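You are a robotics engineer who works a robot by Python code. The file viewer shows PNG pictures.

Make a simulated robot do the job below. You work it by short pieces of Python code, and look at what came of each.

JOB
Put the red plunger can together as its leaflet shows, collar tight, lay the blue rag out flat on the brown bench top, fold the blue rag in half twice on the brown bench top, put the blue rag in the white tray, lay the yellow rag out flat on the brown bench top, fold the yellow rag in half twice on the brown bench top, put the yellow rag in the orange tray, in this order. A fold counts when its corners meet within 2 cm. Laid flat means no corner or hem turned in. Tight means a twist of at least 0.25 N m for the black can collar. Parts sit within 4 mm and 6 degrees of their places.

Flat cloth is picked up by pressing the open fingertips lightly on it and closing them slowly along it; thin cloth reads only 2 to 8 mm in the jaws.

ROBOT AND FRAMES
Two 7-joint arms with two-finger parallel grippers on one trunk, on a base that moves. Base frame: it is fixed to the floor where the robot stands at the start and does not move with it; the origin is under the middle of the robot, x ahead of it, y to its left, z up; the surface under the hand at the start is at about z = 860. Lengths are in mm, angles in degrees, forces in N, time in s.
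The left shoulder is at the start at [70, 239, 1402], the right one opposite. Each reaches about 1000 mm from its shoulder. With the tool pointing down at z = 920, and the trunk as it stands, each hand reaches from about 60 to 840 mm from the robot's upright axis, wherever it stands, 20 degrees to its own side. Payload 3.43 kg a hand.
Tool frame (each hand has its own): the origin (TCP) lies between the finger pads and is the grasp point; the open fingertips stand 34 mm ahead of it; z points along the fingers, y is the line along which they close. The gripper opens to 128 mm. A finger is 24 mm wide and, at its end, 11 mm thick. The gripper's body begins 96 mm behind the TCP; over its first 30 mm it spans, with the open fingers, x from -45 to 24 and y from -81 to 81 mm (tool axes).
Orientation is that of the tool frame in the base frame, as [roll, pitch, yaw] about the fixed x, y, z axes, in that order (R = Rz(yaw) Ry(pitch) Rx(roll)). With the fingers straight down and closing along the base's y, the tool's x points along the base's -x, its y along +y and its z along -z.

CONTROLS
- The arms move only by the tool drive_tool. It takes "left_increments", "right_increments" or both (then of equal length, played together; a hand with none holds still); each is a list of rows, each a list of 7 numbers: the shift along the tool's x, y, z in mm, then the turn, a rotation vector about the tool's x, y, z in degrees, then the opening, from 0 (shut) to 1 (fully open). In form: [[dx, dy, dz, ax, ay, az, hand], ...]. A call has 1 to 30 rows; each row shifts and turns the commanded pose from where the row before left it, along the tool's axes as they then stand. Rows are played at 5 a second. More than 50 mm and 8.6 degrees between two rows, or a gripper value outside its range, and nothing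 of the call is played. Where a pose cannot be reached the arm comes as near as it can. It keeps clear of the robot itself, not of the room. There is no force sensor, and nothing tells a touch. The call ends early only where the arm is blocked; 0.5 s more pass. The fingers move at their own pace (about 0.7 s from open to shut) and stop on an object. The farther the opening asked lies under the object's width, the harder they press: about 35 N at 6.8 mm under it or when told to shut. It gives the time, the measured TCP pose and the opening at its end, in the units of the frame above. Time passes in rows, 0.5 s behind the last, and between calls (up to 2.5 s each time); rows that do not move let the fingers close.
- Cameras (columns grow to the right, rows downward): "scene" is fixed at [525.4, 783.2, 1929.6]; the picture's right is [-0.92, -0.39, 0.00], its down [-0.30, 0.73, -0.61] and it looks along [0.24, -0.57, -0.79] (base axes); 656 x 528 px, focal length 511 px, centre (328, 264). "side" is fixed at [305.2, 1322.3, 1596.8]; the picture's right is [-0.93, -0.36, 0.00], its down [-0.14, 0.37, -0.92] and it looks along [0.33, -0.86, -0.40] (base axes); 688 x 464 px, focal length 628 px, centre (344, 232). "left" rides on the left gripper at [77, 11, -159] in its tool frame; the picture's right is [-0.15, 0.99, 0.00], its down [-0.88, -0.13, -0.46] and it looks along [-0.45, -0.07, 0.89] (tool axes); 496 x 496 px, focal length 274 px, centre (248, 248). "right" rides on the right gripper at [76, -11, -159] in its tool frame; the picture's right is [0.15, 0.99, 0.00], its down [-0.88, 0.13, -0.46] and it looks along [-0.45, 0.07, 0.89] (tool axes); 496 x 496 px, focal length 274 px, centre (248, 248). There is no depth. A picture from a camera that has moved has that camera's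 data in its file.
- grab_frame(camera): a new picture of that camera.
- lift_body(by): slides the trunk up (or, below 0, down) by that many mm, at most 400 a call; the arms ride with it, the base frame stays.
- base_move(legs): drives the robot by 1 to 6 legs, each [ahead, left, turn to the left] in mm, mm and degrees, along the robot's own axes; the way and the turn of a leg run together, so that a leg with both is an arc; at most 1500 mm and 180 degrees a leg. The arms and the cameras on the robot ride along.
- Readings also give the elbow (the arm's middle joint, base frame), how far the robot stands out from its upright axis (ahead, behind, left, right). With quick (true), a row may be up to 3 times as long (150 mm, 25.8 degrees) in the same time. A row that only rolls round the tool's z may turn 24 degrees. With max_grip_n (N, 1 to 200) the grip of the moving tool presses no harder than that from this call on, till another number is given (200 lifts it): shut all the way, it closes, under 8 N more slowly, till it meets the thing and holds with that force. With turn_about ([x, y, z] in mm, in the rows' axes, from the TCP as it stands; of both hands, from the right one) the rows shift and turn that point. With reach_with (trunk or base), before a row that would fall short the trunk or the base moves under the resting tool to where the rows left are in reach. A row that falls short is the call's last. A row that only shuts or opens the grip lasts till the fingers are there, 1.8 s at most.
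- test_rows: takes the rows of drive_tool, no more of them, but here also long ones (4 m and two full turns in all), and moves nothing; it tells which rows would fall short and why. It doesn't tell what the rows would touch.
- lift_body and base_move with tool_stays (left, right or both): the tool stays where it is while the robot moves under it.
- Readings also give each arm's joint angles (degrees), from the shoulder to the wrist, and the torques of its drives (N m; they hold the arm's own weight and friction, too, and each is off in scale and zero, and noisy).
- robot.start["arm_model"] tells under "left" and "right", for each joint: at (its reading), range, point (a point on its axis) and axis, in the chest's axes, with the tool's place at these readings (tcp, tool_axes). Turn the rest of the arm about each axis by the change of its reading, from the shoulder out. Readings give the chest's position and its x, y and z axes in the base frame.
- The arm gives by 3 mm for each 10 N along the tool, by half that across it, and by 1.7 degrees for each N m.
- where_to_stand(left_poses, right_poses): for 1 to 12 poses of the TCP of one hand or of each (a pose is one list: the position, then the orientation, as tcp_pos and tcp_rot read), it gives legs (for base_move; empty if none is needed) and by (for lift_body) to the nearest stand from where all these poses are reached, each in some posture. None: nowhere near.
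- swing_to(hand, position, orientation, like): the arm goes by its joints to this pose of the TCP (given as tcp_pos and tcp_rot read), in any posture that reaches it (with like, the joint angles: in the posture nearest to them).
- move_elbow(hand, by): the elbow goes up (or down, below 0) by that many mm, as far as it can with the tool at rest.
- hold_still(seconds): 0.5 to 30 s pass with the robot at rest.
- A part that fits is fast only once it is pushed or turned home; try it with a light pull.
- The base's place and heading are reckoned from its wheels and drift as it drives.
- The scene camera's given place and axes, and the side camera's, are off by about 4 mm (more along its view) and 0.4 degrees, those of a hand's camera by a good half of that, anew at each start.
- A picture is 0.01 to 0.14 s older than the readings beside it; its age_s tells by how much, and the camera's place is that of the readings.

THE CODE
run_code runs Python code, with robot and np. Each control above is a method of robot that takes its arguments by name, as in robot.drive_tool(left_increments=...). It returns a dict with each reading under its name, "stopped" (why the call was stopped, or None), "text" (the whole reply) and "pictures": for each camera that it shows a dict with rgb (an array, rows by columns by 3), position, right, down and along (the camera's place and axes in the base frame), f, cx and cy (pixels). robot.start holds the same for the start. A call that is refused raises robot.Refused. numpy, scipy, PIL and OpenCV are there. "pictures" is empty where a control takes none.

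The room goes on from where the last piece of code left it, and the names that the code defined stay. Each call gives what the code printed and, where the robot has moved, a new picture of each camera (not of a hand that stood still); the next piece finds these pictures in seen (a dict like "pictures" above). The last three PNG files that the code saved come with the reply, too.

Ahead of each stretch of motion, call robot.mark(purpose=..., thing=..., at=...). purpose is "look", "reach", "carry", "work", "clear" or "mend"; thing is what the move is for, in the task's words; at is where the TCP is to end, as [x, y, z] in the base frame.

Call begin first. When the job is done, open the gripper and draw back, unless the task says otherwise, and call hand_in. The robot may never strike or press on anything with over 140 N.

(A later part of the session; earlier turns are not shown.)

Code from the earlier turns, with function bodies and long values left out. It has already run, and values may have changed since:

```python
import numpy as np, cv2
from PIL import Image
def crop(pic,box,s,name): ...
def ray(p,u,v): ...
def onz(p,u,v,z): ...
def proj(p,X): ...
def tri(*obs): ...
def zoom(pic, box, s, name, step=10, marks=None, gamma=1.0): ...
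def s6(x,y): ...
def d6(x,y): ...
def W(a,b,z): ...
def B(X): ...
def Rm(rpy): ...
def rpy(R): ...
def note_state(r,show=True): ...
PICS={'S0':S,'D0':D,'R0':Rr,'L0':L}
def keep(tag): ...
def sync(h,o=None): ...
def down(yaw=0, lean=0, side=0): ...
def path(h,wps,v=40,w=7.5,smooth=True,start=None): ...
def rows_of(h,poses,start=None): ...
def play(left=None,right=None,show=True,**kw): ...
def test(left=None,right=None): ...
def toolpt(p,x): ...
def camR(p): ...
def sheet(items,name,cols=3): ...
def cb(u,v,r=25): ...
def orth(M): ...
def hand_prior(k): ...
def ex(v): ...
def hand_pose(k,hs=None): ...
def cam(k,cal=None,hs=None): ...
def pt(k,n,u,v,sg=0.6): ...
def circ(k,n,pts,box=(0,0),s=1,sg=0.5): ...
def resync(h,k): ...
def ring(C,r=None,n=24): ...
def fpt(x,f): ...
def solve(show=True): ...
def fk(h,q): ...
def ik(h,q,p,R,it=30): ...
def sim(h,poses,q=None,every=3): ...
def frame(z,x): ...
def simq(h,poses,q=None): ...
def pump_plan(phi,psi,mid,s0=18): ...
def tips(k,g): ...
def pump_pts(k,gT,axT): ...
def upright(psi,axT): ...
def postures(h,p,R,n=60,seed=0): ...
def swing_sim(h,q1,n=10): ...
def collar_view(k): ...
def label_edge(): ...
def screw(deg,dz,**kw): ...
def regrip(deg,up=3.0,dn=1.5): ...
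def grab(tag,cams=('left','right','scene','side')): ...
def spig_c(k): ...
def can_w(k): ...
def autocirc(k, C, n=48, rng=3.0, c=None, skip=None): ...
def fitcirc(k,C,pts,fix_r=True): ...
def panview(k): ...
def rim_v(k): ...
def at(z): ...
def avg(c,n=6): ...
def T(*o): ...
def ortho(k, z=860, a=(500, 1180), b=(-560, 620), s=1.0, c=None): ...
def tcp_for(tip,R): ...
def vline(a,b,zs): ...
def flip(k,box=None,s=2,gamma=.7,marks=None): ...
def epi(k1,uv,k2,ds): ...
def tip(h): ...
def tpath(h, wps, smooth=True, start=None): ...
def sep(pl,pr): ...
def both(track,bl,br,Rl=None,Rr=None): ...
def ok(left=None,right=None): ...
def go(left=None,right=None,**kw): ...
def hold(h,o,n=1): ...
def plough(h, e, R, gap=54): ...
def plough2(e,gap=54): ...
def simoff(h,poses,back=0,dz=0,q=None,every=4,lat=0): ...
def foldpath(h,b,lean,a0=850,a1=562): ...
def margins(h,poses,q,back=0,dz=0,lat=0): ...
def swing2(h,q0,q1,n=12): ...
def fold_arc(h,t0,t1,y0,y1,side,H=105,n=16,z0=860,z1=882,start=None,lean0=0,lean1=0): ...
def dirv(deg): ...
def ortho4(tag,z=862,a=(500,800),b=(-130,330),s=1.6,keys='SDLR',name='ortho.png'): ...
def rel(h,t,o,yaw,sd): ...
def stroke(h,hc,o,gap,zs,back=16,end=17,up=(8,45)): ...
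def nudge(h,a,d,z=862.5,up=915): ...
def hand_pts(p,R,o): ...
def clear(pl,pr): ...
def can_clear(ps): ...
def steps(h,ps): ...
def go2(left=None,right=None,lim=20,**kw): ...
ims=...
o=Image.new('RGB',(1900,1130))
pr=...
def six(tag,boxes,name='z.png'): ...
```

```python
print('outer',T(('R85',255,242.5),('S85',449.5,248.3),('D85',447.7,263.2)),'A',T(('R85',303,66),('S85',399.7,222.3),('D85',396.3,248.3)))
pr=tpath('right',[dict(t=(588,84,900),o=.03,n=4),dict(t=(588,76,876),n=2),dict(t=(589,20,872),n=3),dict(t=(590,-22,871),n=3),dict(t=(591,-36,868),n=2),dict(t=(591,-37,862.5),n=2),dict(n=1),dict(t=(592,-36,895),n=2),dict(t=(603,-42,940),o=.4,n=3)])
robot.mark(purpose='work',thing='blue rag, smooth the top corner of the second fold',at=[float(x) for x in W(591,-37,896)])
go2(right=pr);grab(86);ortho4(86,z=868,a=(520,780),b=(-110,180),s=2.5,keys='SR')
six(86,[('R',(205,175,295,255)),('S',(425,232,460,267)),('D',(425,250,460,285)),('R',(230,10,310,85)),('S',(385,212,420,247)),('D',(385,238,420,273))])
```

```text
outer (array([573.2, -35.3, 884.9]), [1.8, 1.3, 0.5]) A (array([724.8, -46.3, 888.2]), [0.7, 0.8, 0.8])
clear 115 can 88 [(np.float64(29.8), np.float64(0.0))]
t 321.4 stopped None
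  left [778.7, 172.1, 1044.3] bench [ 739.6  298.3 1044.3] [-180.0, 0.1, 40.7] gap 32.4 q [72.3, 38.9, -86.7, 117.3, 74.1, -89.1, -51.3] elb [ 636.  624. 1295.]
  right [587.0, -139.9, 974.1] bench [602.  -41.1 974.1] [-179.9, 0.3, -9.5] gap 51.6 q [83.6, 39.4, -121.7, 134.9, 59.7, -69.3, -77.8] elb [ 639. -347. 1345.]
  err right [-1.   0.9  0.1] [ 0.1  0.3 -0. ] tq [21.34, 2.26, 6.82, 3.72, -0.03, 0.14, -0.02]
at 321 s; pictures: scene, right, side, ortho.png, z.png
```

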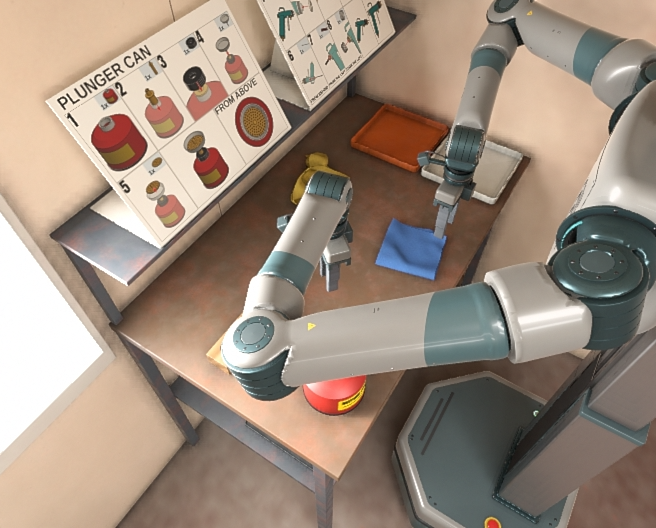

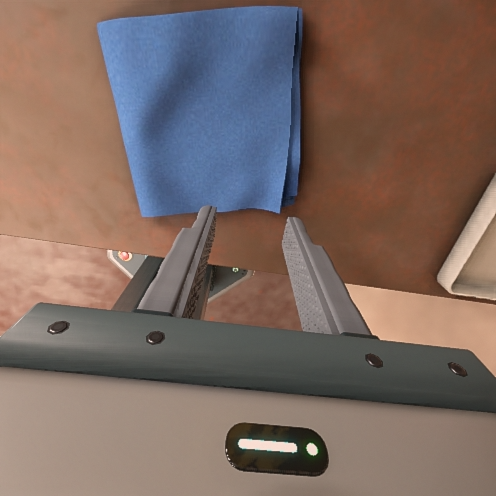

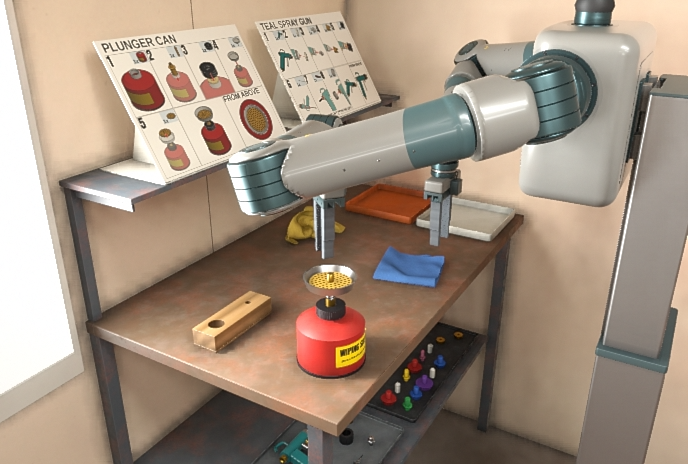

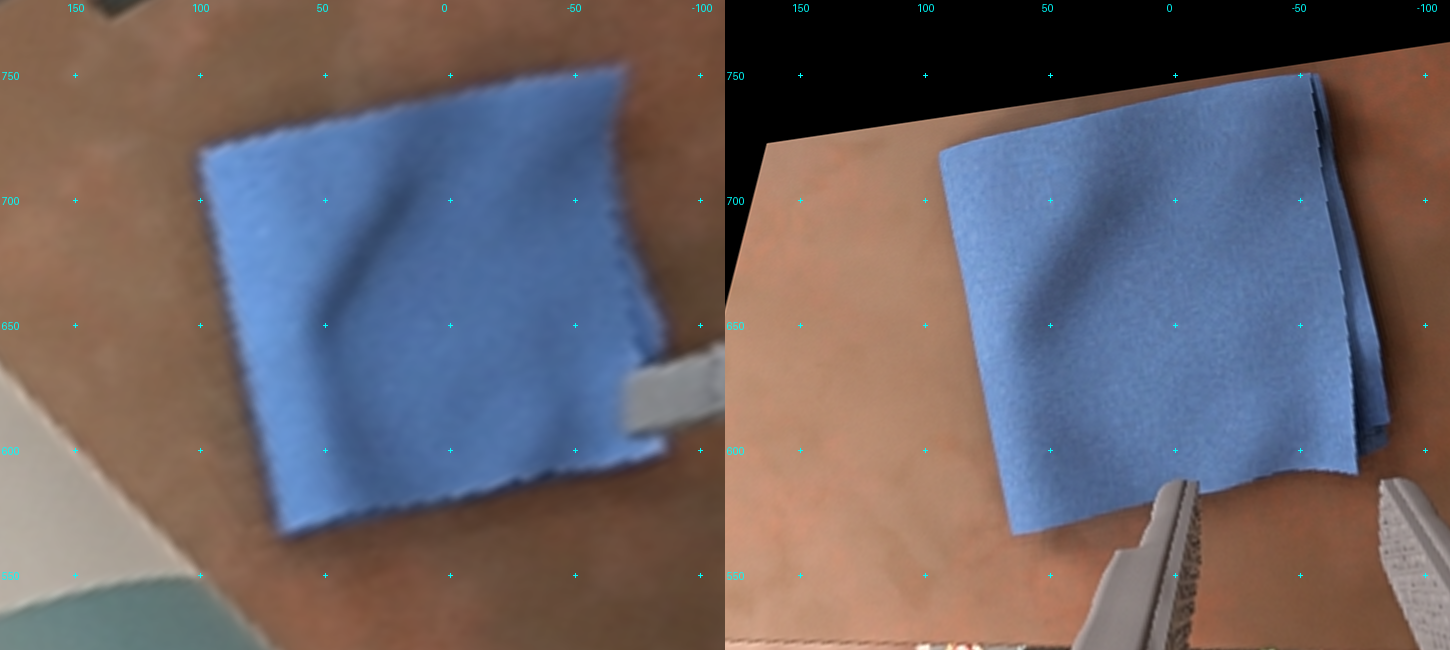

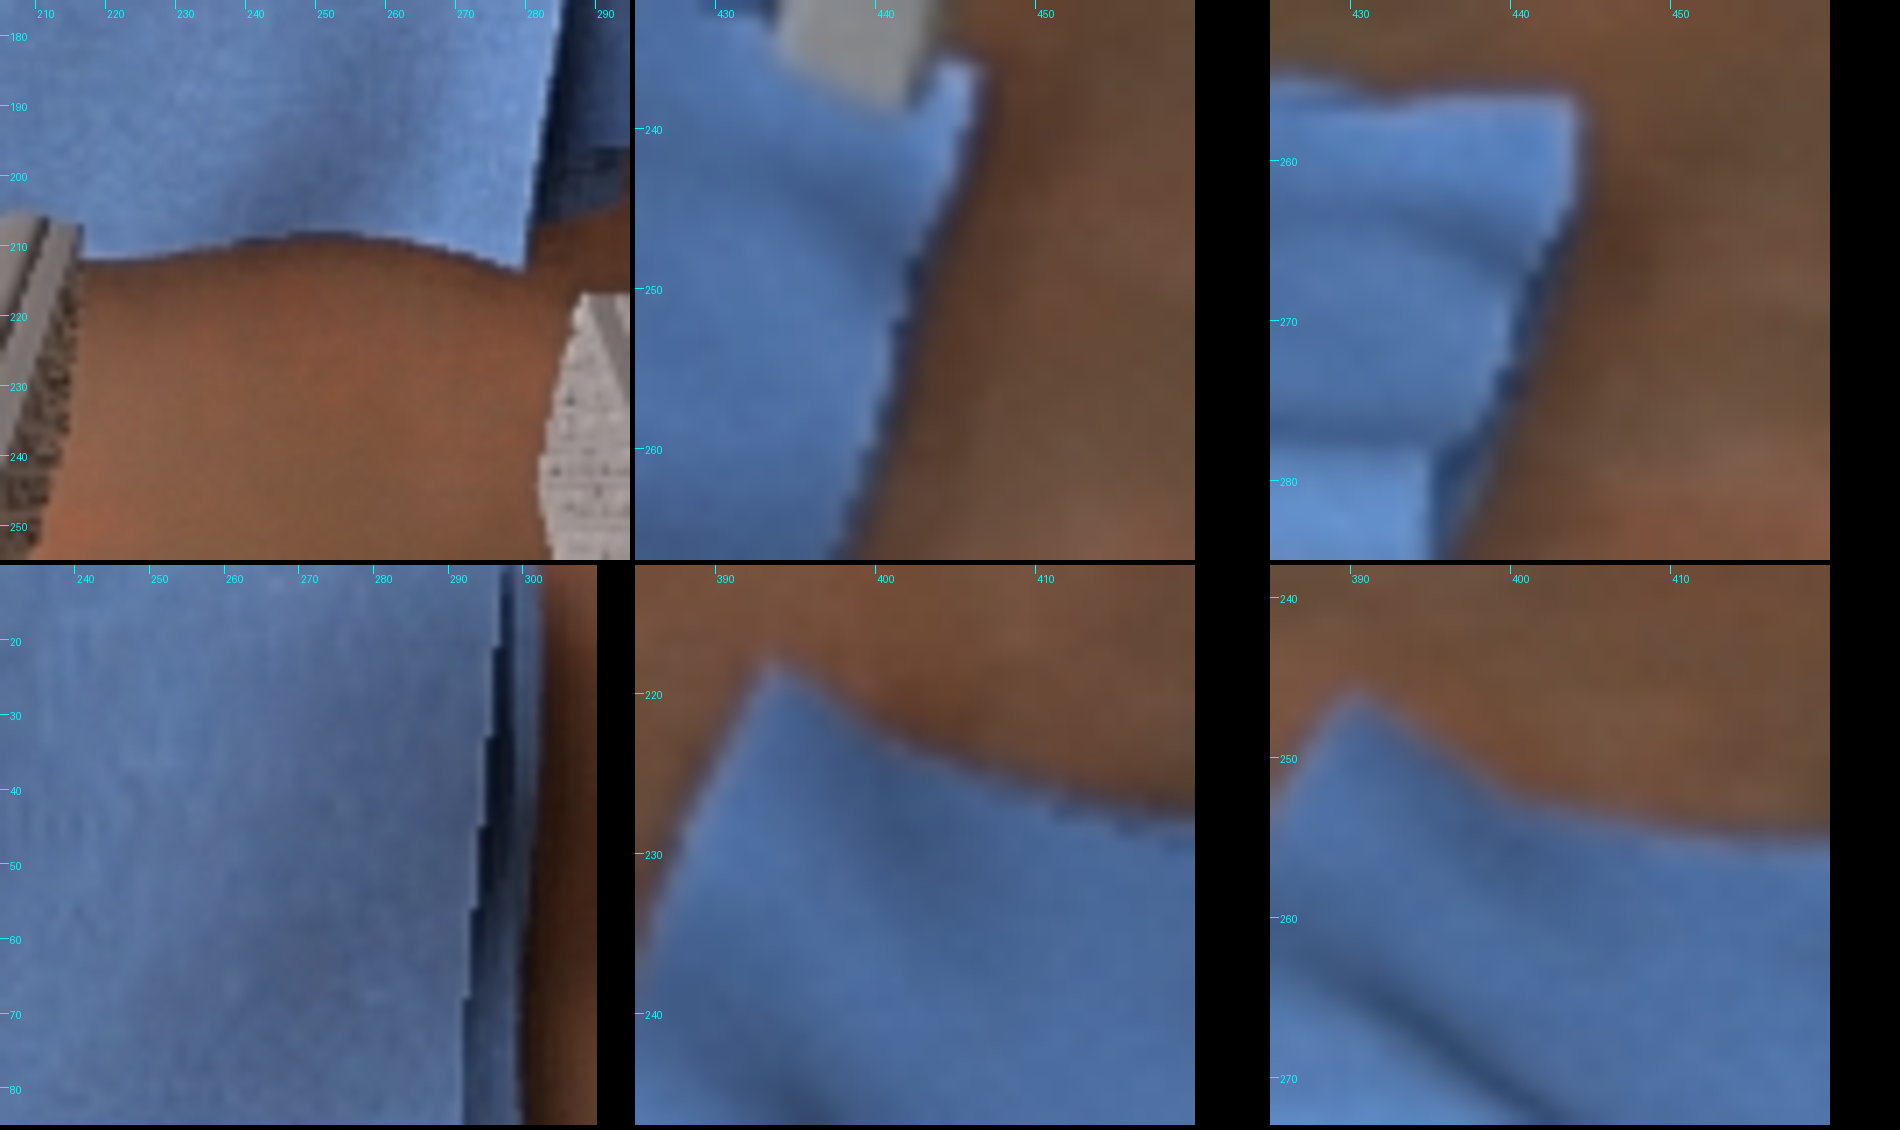

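```python
print('outer',T(('R86',279.7,213.7),('S86',447,236),('D86',444.5,255.8)),'inner',B(onz(cam('R86'),297.5,196,871)),'bottom',B(onz(cam('R86'),295.5,202.5,861)))
R1=down(191)
pr=tpath('right',[dict(t=(603,-56,897),o=.03,R=R1,n=4),dict(t=(605,-61,882),n=2),dict(t=(608,-68,871),n=2),dict(t=(608,-68,861),n=2),dict(n=3),dict(t=(608,-68,895),n=2),dict(t=(615,-72,935),o=.4,n=3)])
robot.mark(purpose='work',thing='blue rag, press the top corner of the second fold',at=[float(x) for x in W(608,-68,895)])
go2(right=pr);grab(87);ortho4(87,z=868,a=(520,780),b=(-130,160),s=2.5,keys='SR')
six(87,[('R',(215,185,295,255)),('S',(425,222,460,257)),('D',(425,245,460,280))])
```

```text
outer (array([595.6, -70.6, 886.2]), [1.2, 0.9, 0.3]) inner [611.7 -85.9 871. ] bottom [602.1 -87.7 861. ]
clear 218 can 88 [(np.float64(17.0), np.float64(2.8))]
t 325.7 stopped None
  left [778.6, 172.0, 1044.4] bench [ 739.5  298.1 1044.4] [-180.0, 0.1, 40.7] gap 32.4 q [72.2, 38.8, -86.8, 117.2, 73.9, -89.1, -51.4] elb [ 636.  624. 1295.]
  right [593.4, -172.3, 968.0] bench [613.7 -72.  968. ] [-179.9, 0.0, 1.5] gap 50.9 q [83.5, 44.4, -122.2, 133.4, 59.4, -67.6, -94.8] elb [ 615. -379. 1349.]
  err right [-1.3  0.  -1. ] [0.1  0.02 0.  ] tq [21.25, 1.67, 6.67, 3.22, -0.07, 0.14, -0.03]
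at 326 s; pictures: scene, right, side, ortho.png, z.png
```

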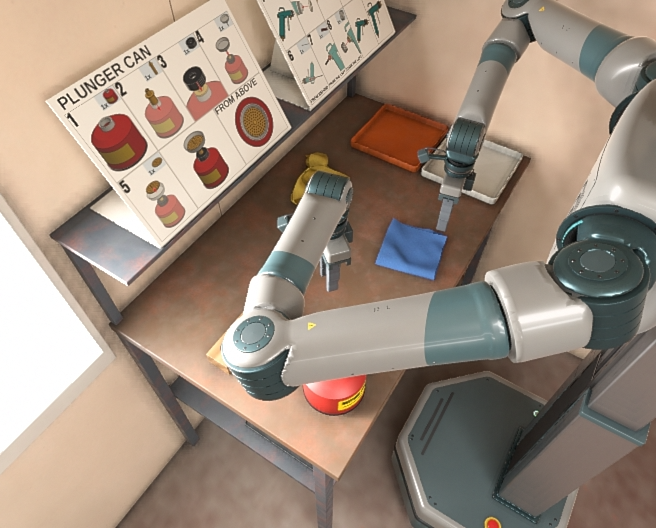

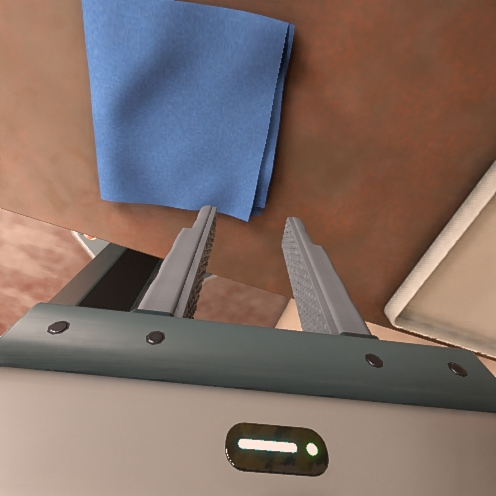

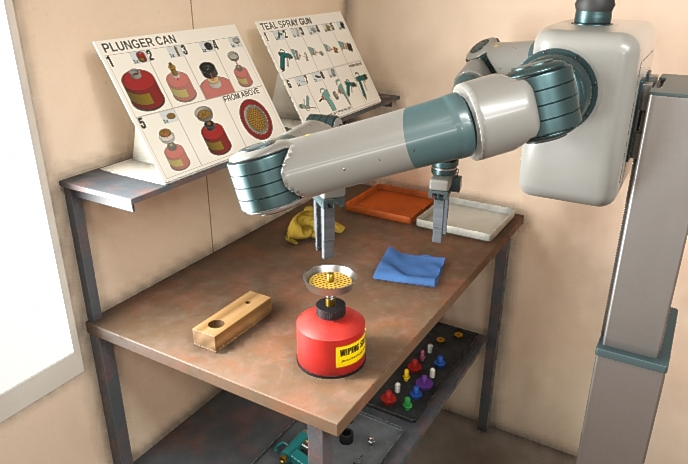

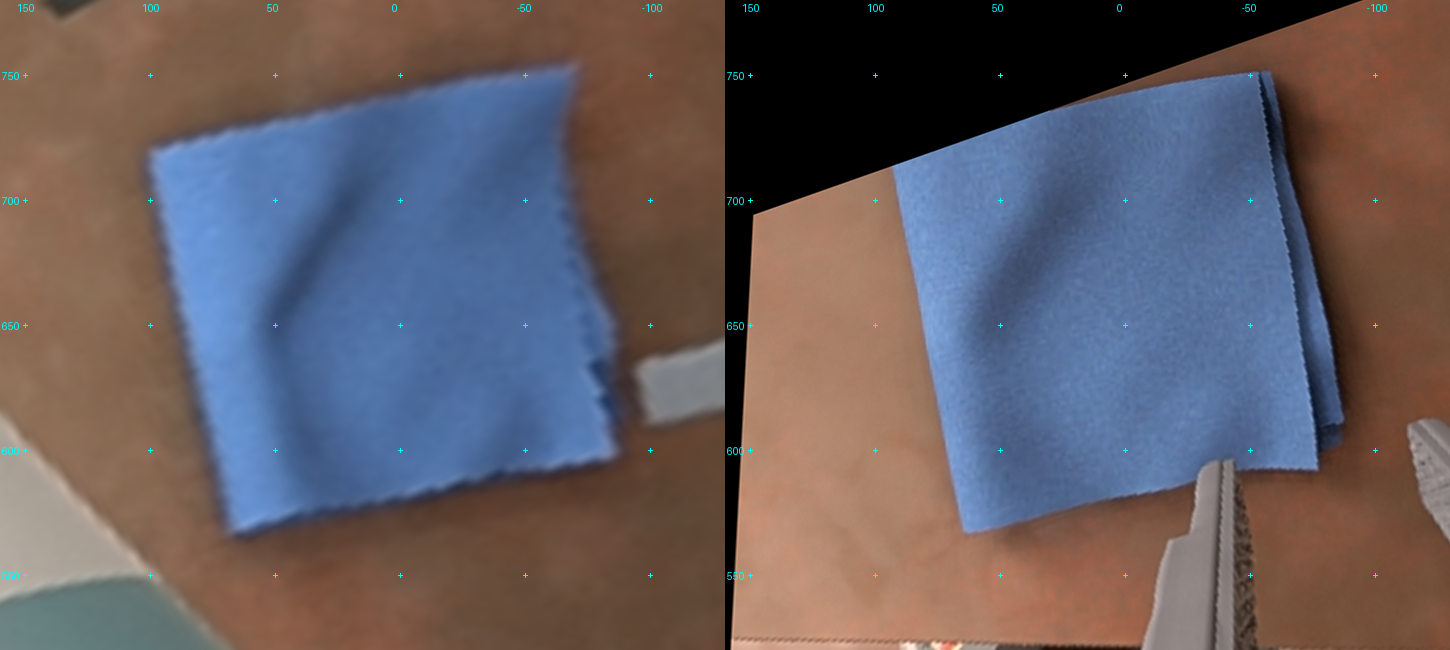

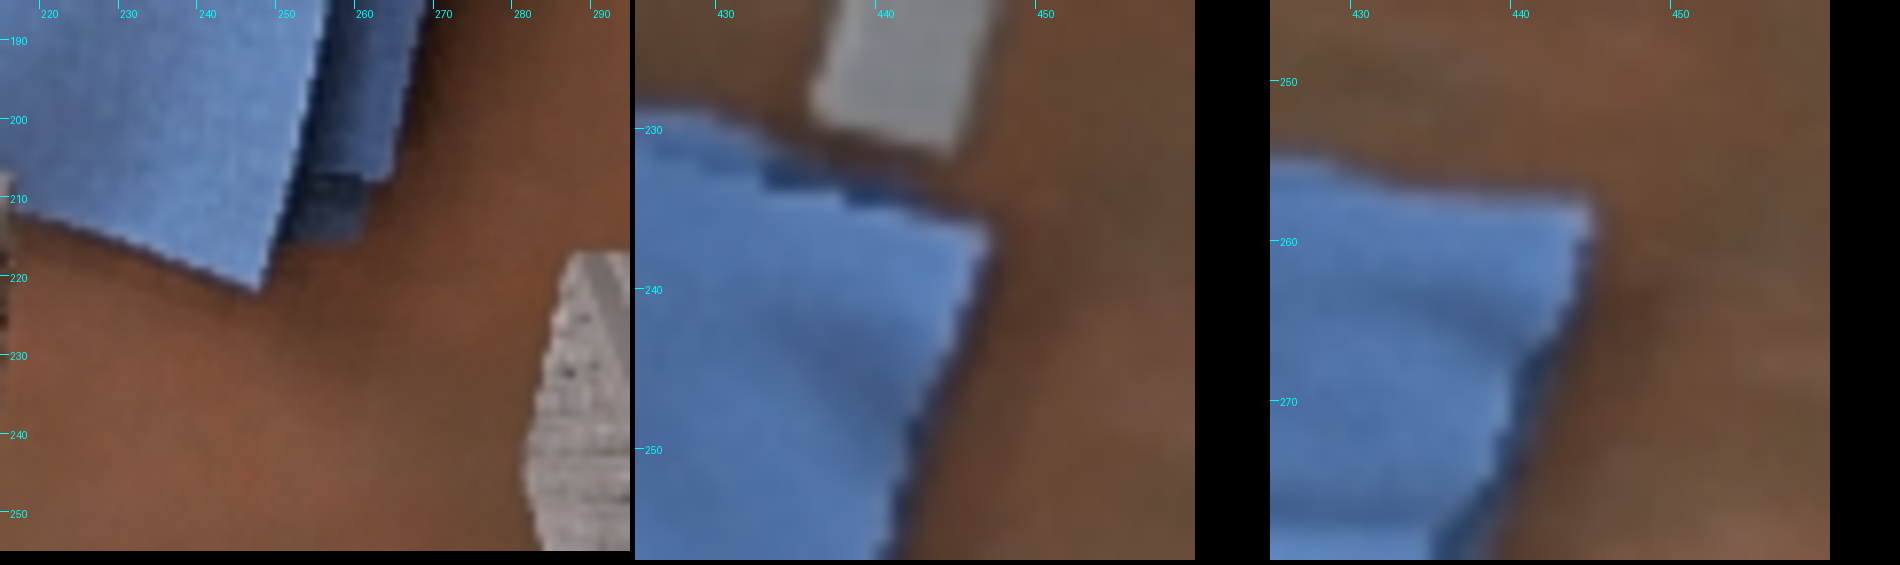

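```python
Bl=T(('R87',248,222),('S87',447.5,236.3),('D87',445.3,257.2));Tl_=B(onz(cam('R87'),264.7,208,871));Br=B(onz(cam('R87'),260.5,215.5,861));print(Bl,Tl_,Br)
for p in(Tl_,Br): d=Bl[0]-p;print(d,np.linalg.norm(d[:2]).round(1),np.linalg.norm(d).round(1))
print(T(('R87',248,222),('R86',279.7,213.7)),T(('R87',264.7,208),('S87',443.3,235)))
```

```text
(array([595.4, -76.4, 879.6]), [1.2, 0.8, 0.4]) [612.4 -87.3 871. ] [600.5 -87.8 861. ]
[-17.   10.9   8.6] 20.2 21.9
[-5.1 11.4 18.6] 12.5 22.4
(array([559. , -88.6, 779. ]), [0.4, 0.4]) (array([609.9, -88.8, 864.2]), [0.5, 0.5])
at 326 s; pictures: none, as the robot has not moved
```

```python
ev=dirv(101);eu=dirv(11)
po=np.array([612.5,-68.])      # outer pad, 8 mm inside the top layer's right hem
G=lambda g:g/128
ce=lambda g,inner:inner-ev*g/2
pi_=po+66*ev
pr=tpath('right',[dict(t=(*ce(66,pi_),885),o=G(66),n=3),dict(t=(*ce(66,pi_),859),n=3),dict(n=1)])
robot.mark(purpose='work',thing='blue rag, flatten the corners of the second fold',at=[float(x) for x in pr[-1][0]])
go2(right=pr)
go(right=tpath('right',[dict(t=(*ce(46,pi_),859),o=G(46),n=4)],smooth=False))
grab(88);six(88,[('R',(170,140,330,280)),('S',(405,215,465,270)),('D',(405,235,465,290))])
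```

```text
clear 199 can 88 [(np.float64(20.8), np.float64(0.0))]
t 327.5 stopped None
  left [777.0, 174.2, 1044.5] bench [ 737.6  300.1 1044.5] [179.9, 0.1, 40.7] gap 32.4 q [72.2, 38.8, -86.8, 117.2, 73.9, -89.0, -51.4] elb [ 636.  624. 1295.]
  right [591.4, -134.4, 897.9] bench [605.5 -34.9 897.9] [-179.9, -0.1, 1.6] gap 65.9 q [74.3, 37.1, -122.6, 126.2, 51.9, -66.2, -90.2] elb [ 632. -336. 1289.]
  err right [-0.7  0.7  4.9] [ 0.12 -0.08  0.1 ] tq [15.26, 2.06, 2.8, 0.92, -0.5, 0.92, -0.12]
t 329.1 stopped None
  left [777.6, 172.2, 1044.8] bench [ 738.5  298.2 1044.8] [179.9, 0.1, 40.7] gap 32.4 q [72.2, 38.8, -86.8, 117.1, 73.9, -89.0, -51.5] elb [ 636.  624. 1295.]
  right [592.1, -124.6, 899.2] bench [604.5 -25.2 899.2] [179.9, -0.3, 1.6] gap 45.6 q [73.9, 35.6, -122.1, 126.3, 51.6, -67.2, -88.7] elb [ 640. -328. 1286.]
  err right [0.2 0.6 6.2] [-0.04 -0.31  0.1 ] tq [14.11, 3.76, 1.55, 1.66, -0.23, 0.6, -0.05]
at 330 s; pictures: scene, right, side, z.png
```

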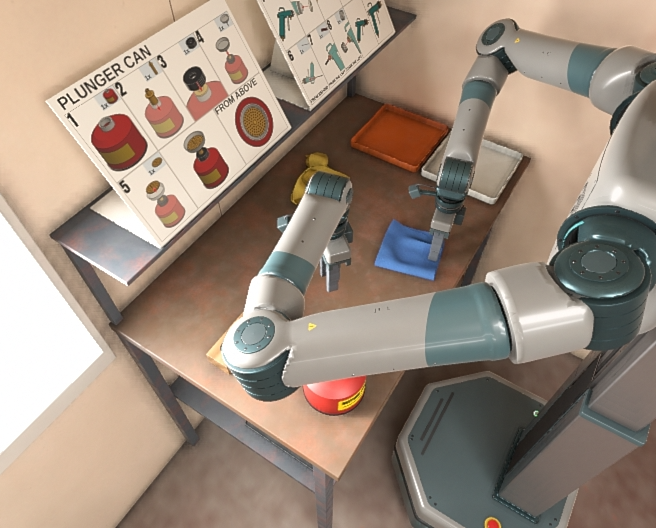

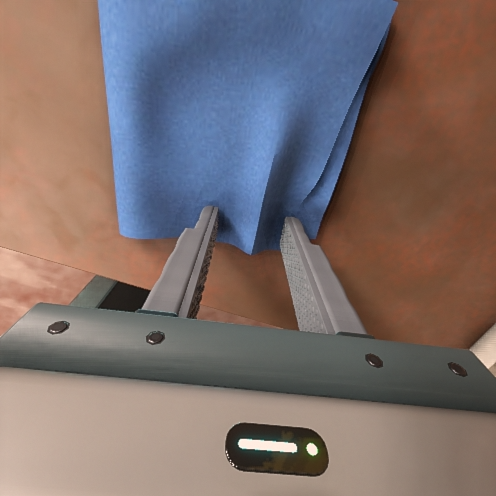

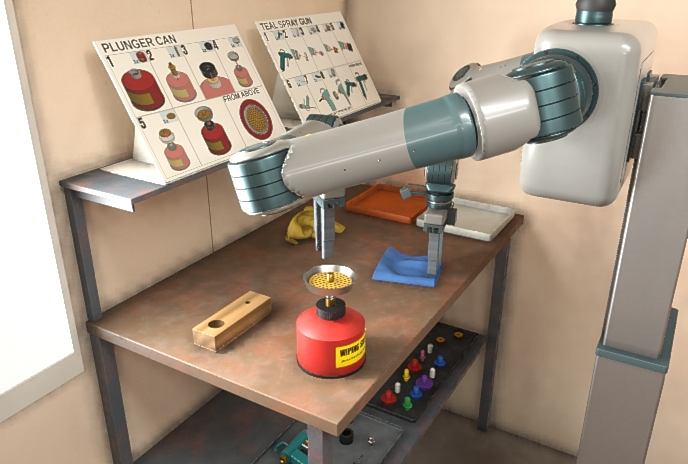

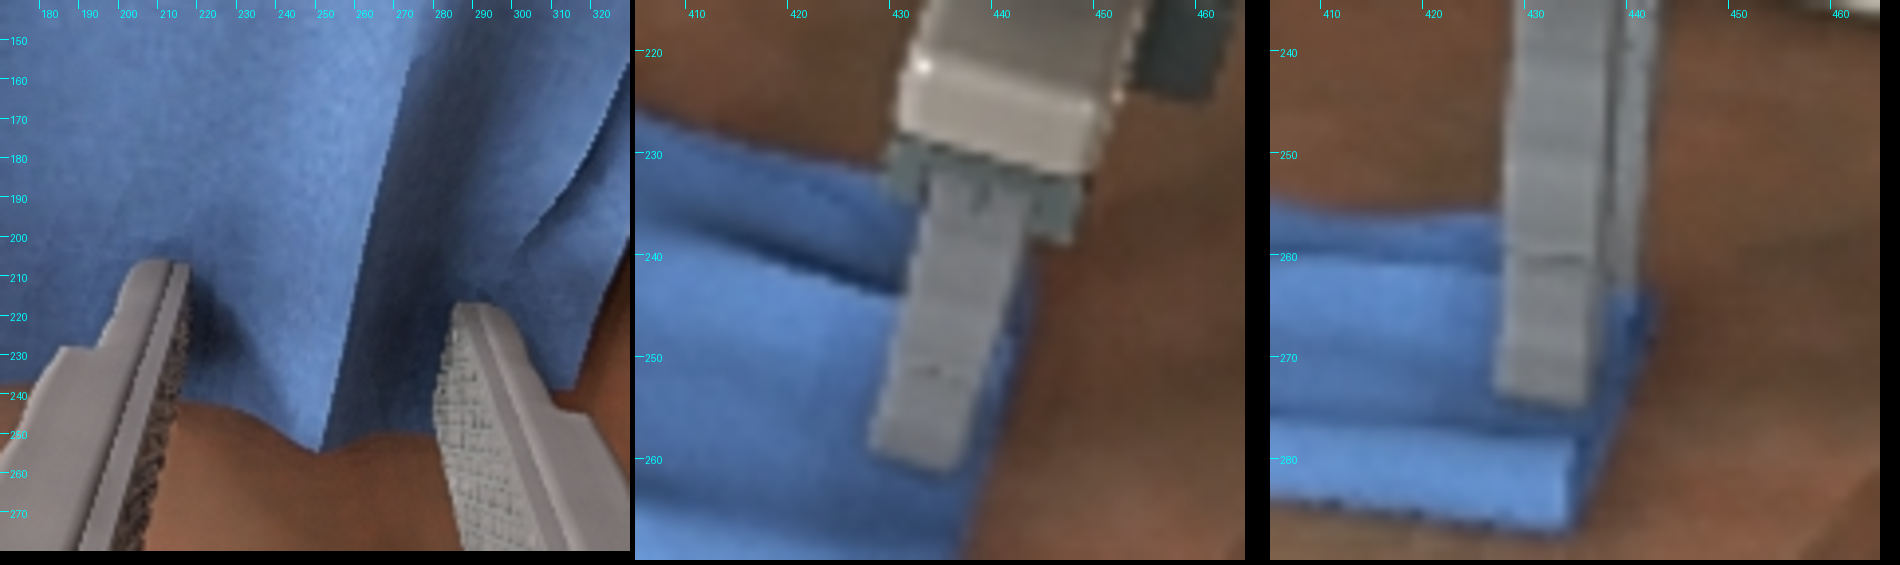

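```python
pr=tpath('right',[dict(t=(*ce(68,pi_),859),o=G(68),n=4),dict(n=1)],smooth=False)
go(right=pr,show=False)
pr=tpath('right',[dict(t=(*ce(68,pi_),895),n=2,R=down(185)),dict(t=(684,-72,925),R=down(105),o=G(108),n=10)])
go2(right=pr);grab(89);ortho4(89,z=868,a=(520,780),b=(-130,160),s=2.5,keys='SR')
six(89,[('R',(280,150,380,240)),('S',(425,222,460,257)),('D',(425,245,460,280)),('R',(120,150,220,240)),('S',(378,205,413,240)),('D',(378,235,413,270))])
```

```text
clear 204 can 88 [(np.float64(18.0), np.float64(8.0))]
t 334.2 stopped None
  left [778.3, 171.8, 1045.3] bench [ 739.3  297.9 1045.3] [-180.0, 0.1, 40.7] gap 32.4 q [72.3, 38.9, -86.7, 117.3, 74.1, -89.2, -51.3] elb [ 636.  624. 1295.]
  right [662.6, -183.0, 958.4] bench [683.7 -71.1 958.4] [179.8, 0.0, -84.6] gap 108.4 q [72.5, 45.6, -103.7, 121.6, 65.0, -75.0, -24.4] elb [ 598. -384. 1299.]
  err right [-0.3  0.9 -0.6] [-0.05  0.19 -0.1 ] tq [21.33, 4.85, 7.92, 2.98, -0.02, 0.22, -0.08]
at 334 s; pictures: scene, right, side, ortho.png, z.png
```

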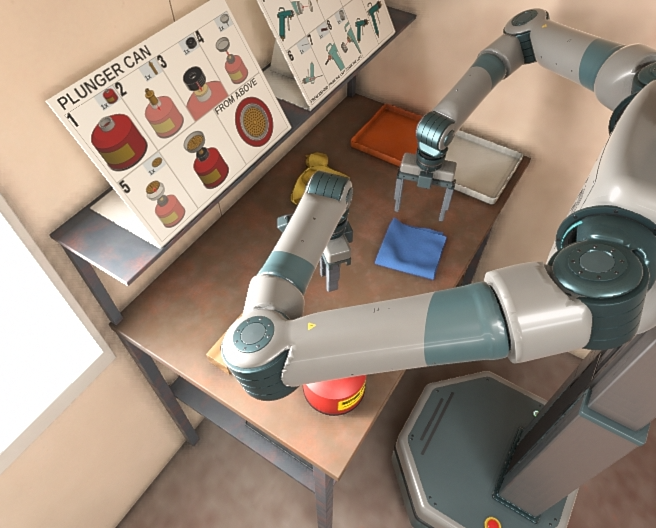

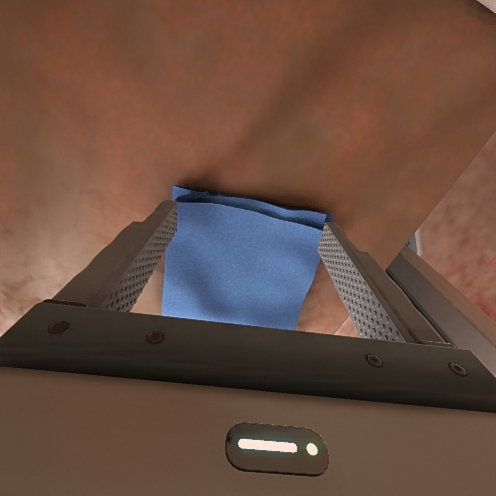

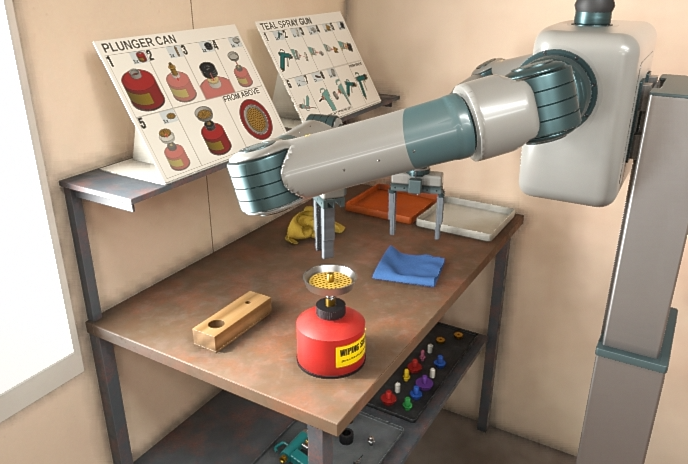

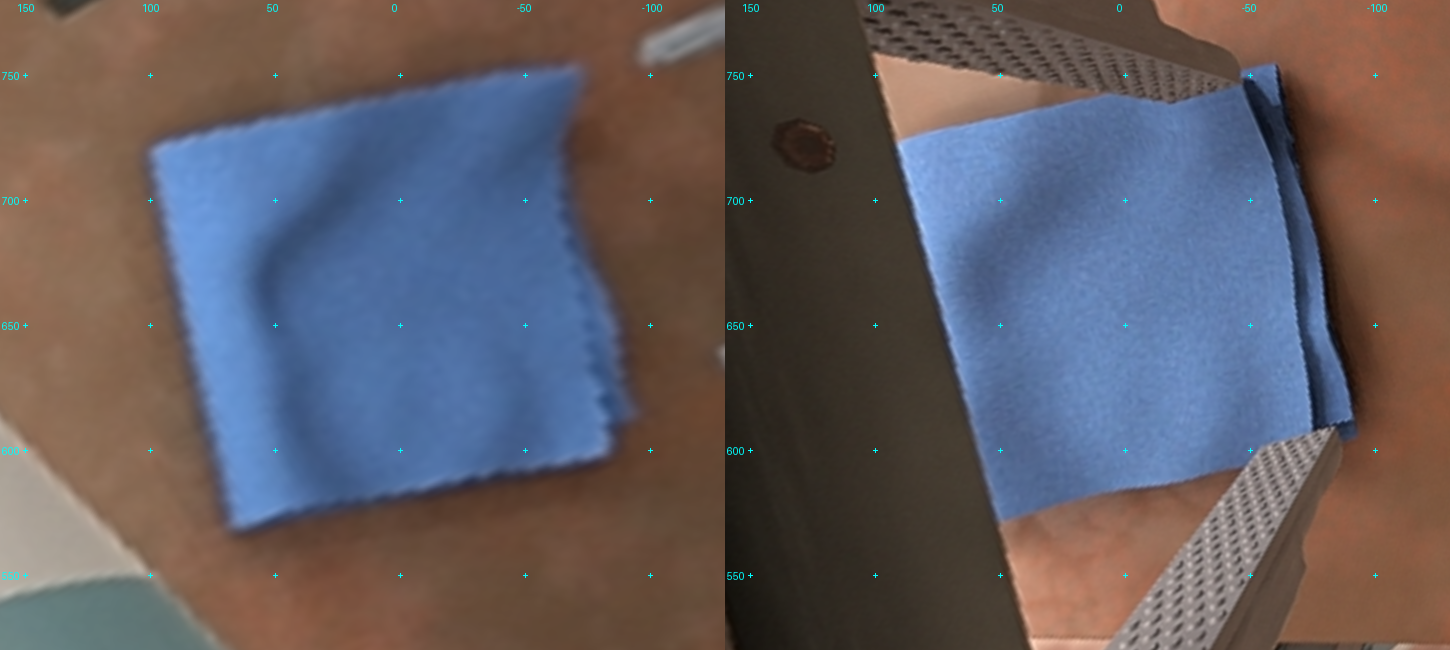

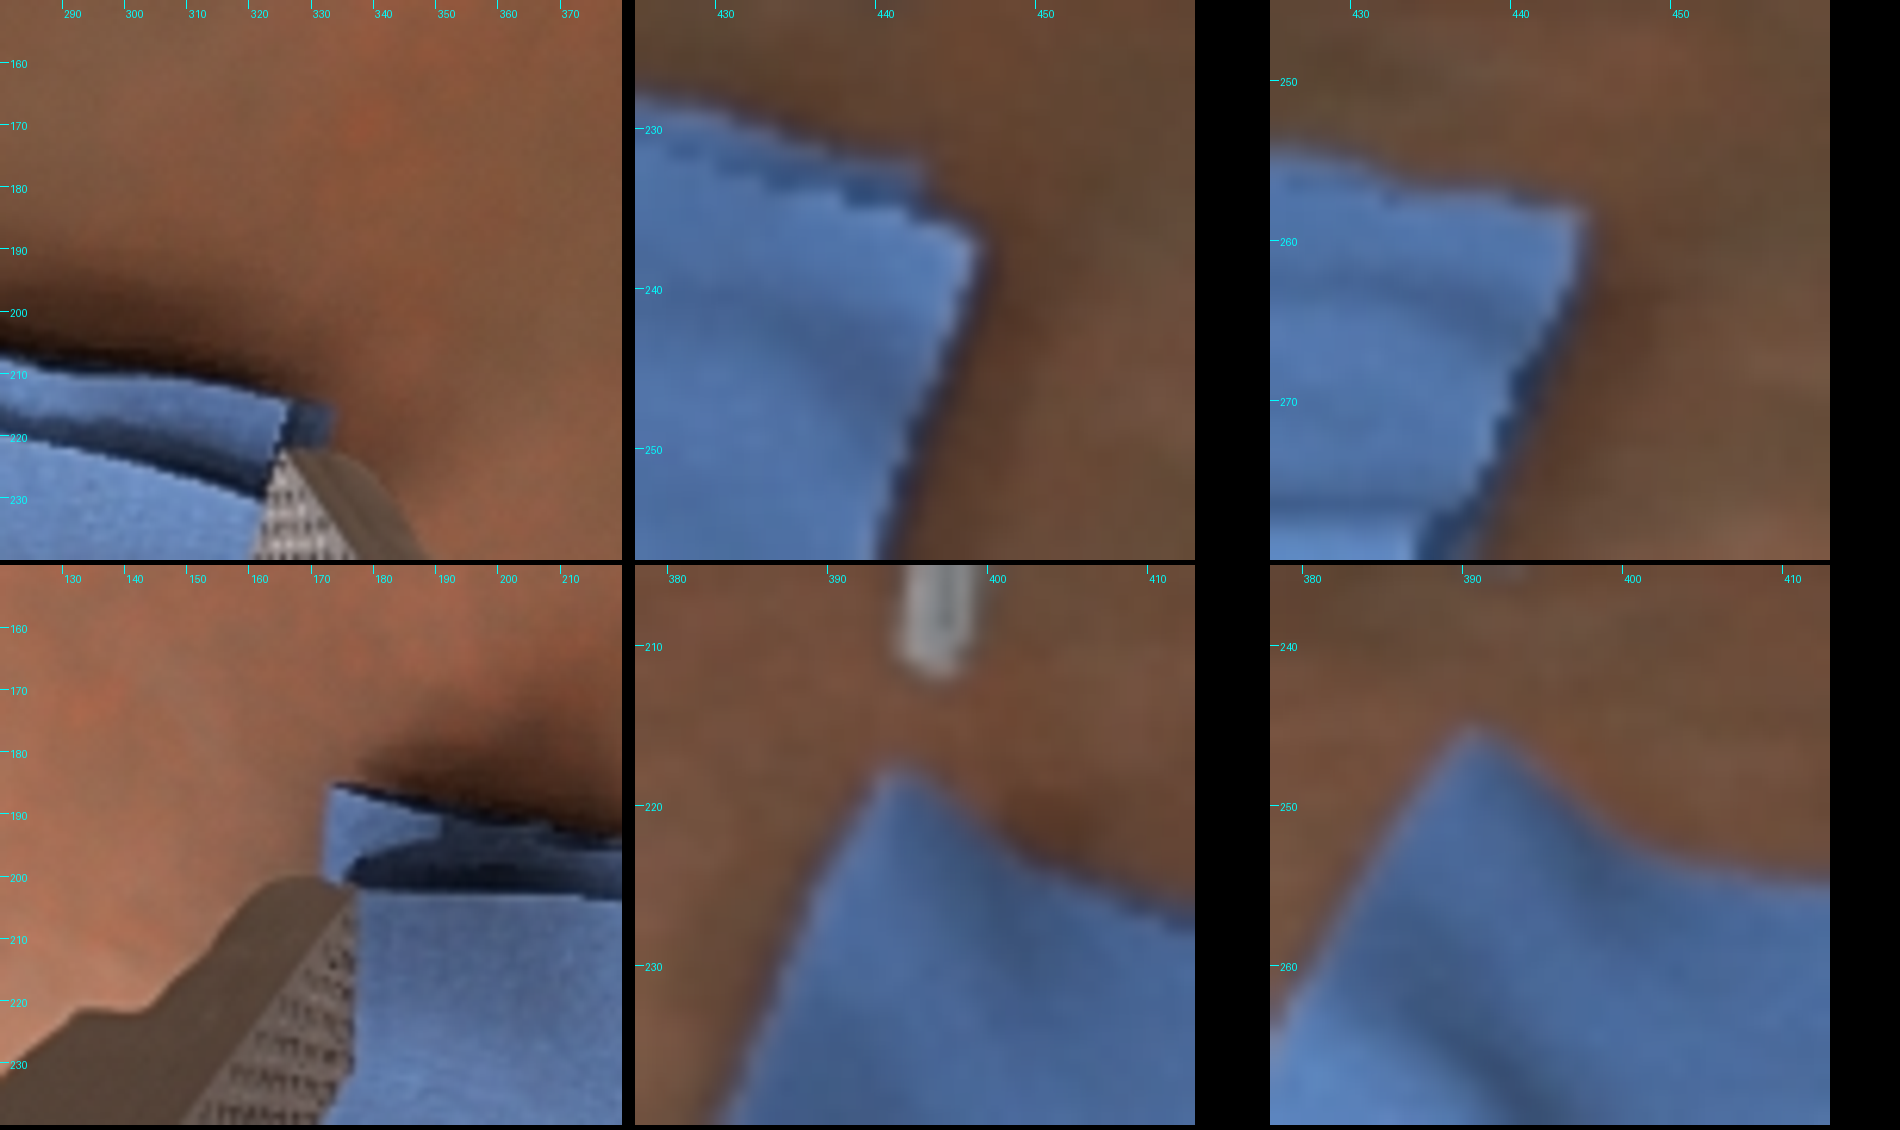

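```python
print('Bl',T(('S89',447,237),('D89',445,257.8)))
for z in (872,876,880): print(z,B(onz(cam('S89'),447,237,z)),B(onz(cam('D89'),445,257.8,z)),B(onz(cam('R89'),323,230.5,z)))
print('Tl',T(('R89',326.7,214.5),('S89',443.2,232.3)),'Br',B(onz(cam('R89'),333.7,215.7,861)))
print('A',T(('R89',175,201.5),('S89',393.8,217.3),('D89',390.5,245)),'FRe',B(onz(cam('R89'),173,184.7,863)))
for p in [(310,226.5),(290,222),(270,219)]: print('top hem',B(onz(cam('R89'),*p,877)))
for p in [(310,211),(290,209.5),(270,207)]: print('inner hem',B(onz(cam('R89'),*p,870)))
```

```text
Bl (array([595.2, -75. , 878.6]), [0.0, 0.0])
872 [596.5 -80.9 872. ] [599.8 -88.1 872. ] [609.1 -76.4 872. ]
876 [595.7 -77.3 876. ] [597.  -80.1 876. ] [610.9 -77.6 876. ]
880 [594.9 -73.8 880. ] [594.2 -72.2 880. ] [612.6 -78.7 880. ]
Tl (array([613. , -92. , 870.5]), [0.6, 0.6]) Br [602.6 -91.3 861. ]
A (array([746.4, -54.7, 889.2]), [0.1, 0.8, 0.7]) FRe [755.8 -59.  863. ]
top hem [624.6 -76.5 877. ]
top hem [643.9 -73.1 877. ]
top hem [662.3 -68.4 877. ]
inner hem [629.6 -88.4 870. ]
inner hem [647.6 -82.2 870. ]
inner hem [665.8 -77.  870. ]
at 334 s; pictures: none, as the robot has not moved
```

```python
def two(h,p,q,z,yaw0,n,side=0):
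    # fingertip centres at p (far, +closing axis) and q
    p=np.array(p,float);q=np.array(q,float);d=p-q;ang=np.degrees(np.arctan2(d[1],d[0]))
    yaw=ang+90;yaw+=180*round((yaw0-yaw)/180)
    return dict(t=(*((p+q)/2),z),R=down(yaw,0,side),o=min(1,(np.linalg.norm(d)-11)/128),n=n)
pf=np.array([746,-51.]);pn=np.array([628,-90.]);pn2=pn+12*dirv(188)
w=[two('right',pf+[-10,3],pn+[-6,0],893,105,2),two('right',pf+[-2,1],pn+[0,0],875,105,2),two('right',pf,pn,858.5,105,3),dict(n=1)]
robot.mark(purpose='work',thing='blue rag, bring the corners of the second fold together',at=[float(x) for x in W(*((pf+pn2)/2),893)])
go2(right=tpath('right',w));grab(90,('right',))
go(right=tpath('right',[two('right',pf,pn2,858.5,105,4),dict(n=1)],smooth=False));grab(91,('right',))
six('',[('R90',(130,140,400,380)),('R91',(130,140,400,380))],name='z.png') if False else sheet([('R90',(100,130,400,330),3),('R91',(100,130,400,330),3)],'z.png',cols=2)
```

```text
clear 219 can 88 [(np.float64(16.3), np.float64(2.6))]
t 336.1 stopped None
  left [777.3, 174.2, 1045.4] bench [ 737.9  300.1 1045.4] [179.9, 0.1, 40.7] gap 32.4 q [72.1, 38.8, -86.9, 117.1, 73.8, -88.9, -51.5] elb [ 638.  621. 1297.]
  right [664.3, -182.0, 897.2] bench [685.2 -69.9 897.2] [-179.6, -0.1, -80.7] gap 112.4 q [67.4, 43.1, -106.5, 115.0, 59.3, -69.5, -29.0] elb [ 597. -368. 1270.]
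  err right [-1.8  0.6  4.7] [ 0.03 -0.41  0.51] tq [16.01, 4.33, 4.07, 0.9, -0.18, 0.47, 0.07]
t 337.3 stopped None
  left [778.1, 173.6, 1044.8] bench [ 738.8  299.6 1044.8] [179.9, 0.1, 40.7] gap 32.4 q [72.1, 38.8, -86.8, 117.1, 73.8, -88.9, -51.5] elb [ 638.  621. 1297.]
  right [662.0, -181.1, 896.9] bench [682.8 -69.4 896.9] [-179.6, 0.3, -81.8] gap 124.7 q [67.1, 43.6, -106.3, 115.6, 59.1, -69.4, -27.9] elb [ 595. -374. 1263.]
  err right [1.8 2.  4.4] [ 0.41 -0.29  0.31] tq [13.89, 6.81, 1.57, 2.39, 0.41, -0.12, 0.02]
at 337 s; pictures: scene, right, side, z.png
```

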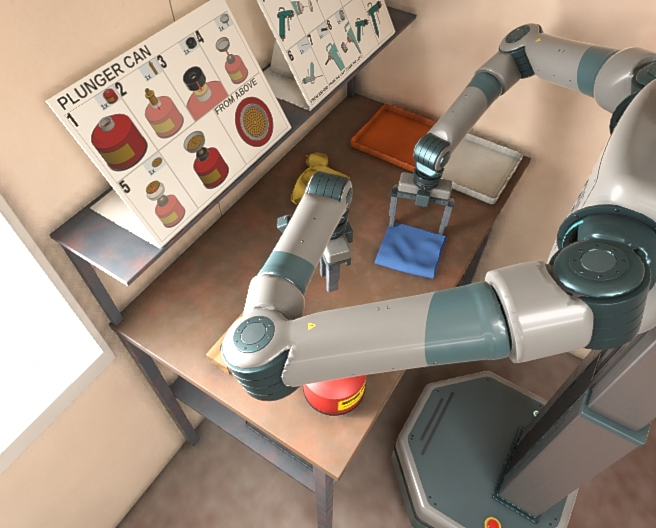

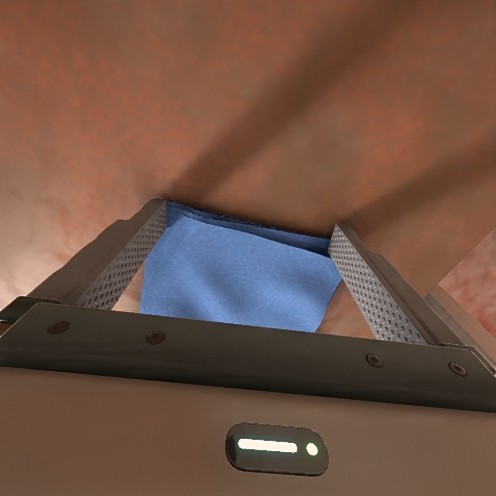

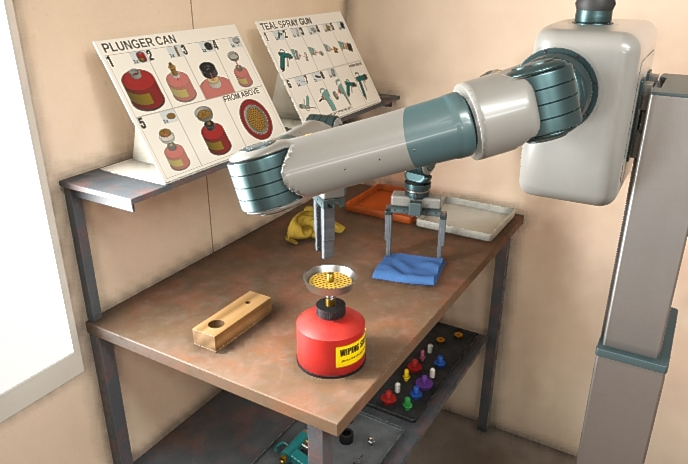

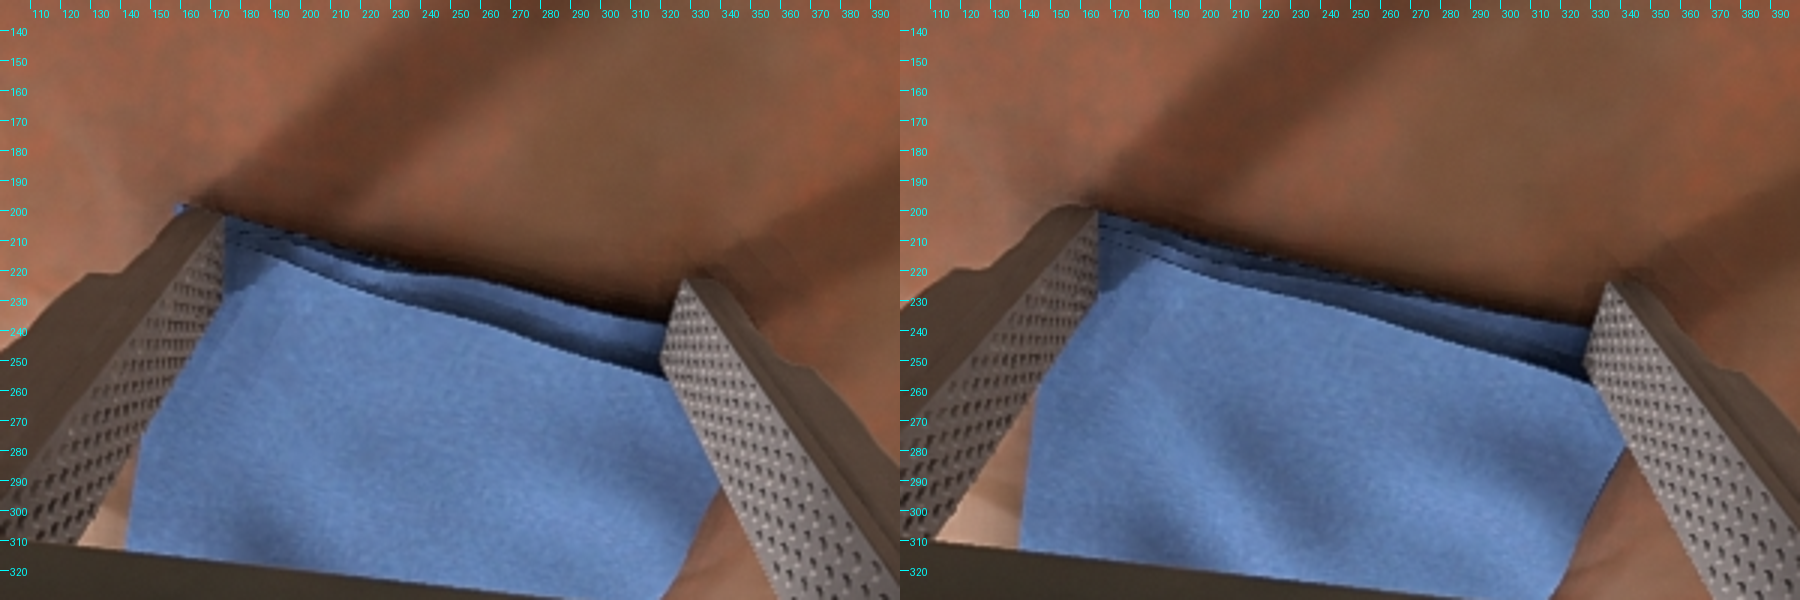

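```python
cc=(pf+pn2)/2
pr=tpath('right',[dict(t=(*cc,897),n=2),dict(t=(612,-52,930),R=down(191),o=G(106),n=11)])
go2(right=pr);grab(92);ortho4(92,z=868,a=(520,780),b=(-130,160),s=2.5,keys='SR')
six(92,[('R',(235,185,315,255)),('S',(425,222,460,257)),('D',(425,245,460,280))])
```

```text
clear 210 can 88 [(np.float64(19.2), np.float64(7.6))]
t 340.9 stopped None
  left [778.2, 173.1, 1044.9] bench [ 739.   299.2 1044.9] [-180.0, 0.1, 40.7] gap 32.4 q [72.4, 38.9, -86.7, 117.4, 74.1, -89.2, -51.3] elb [ 637.  626. 1295.]
  right [593.4, -151.9, 963.4] bench [610.3 -51.9 963.4] [-180.0, 0.2, 1.4] gap 105.5 q [81.5, 41.5, -120.3, 133.1, 59.1, -69.5, -92.2] elb [ 627. -361. 1331.]
  err right [-1.7  0.1 -0.6] [-0.04  0.2  -0.1 ] tq [20.99, 1.79, 6.72, 4.36, -0.16, 0.15, 0.07]
at 341 s; pictures: scene, right, side, ortho.png, z.png
```

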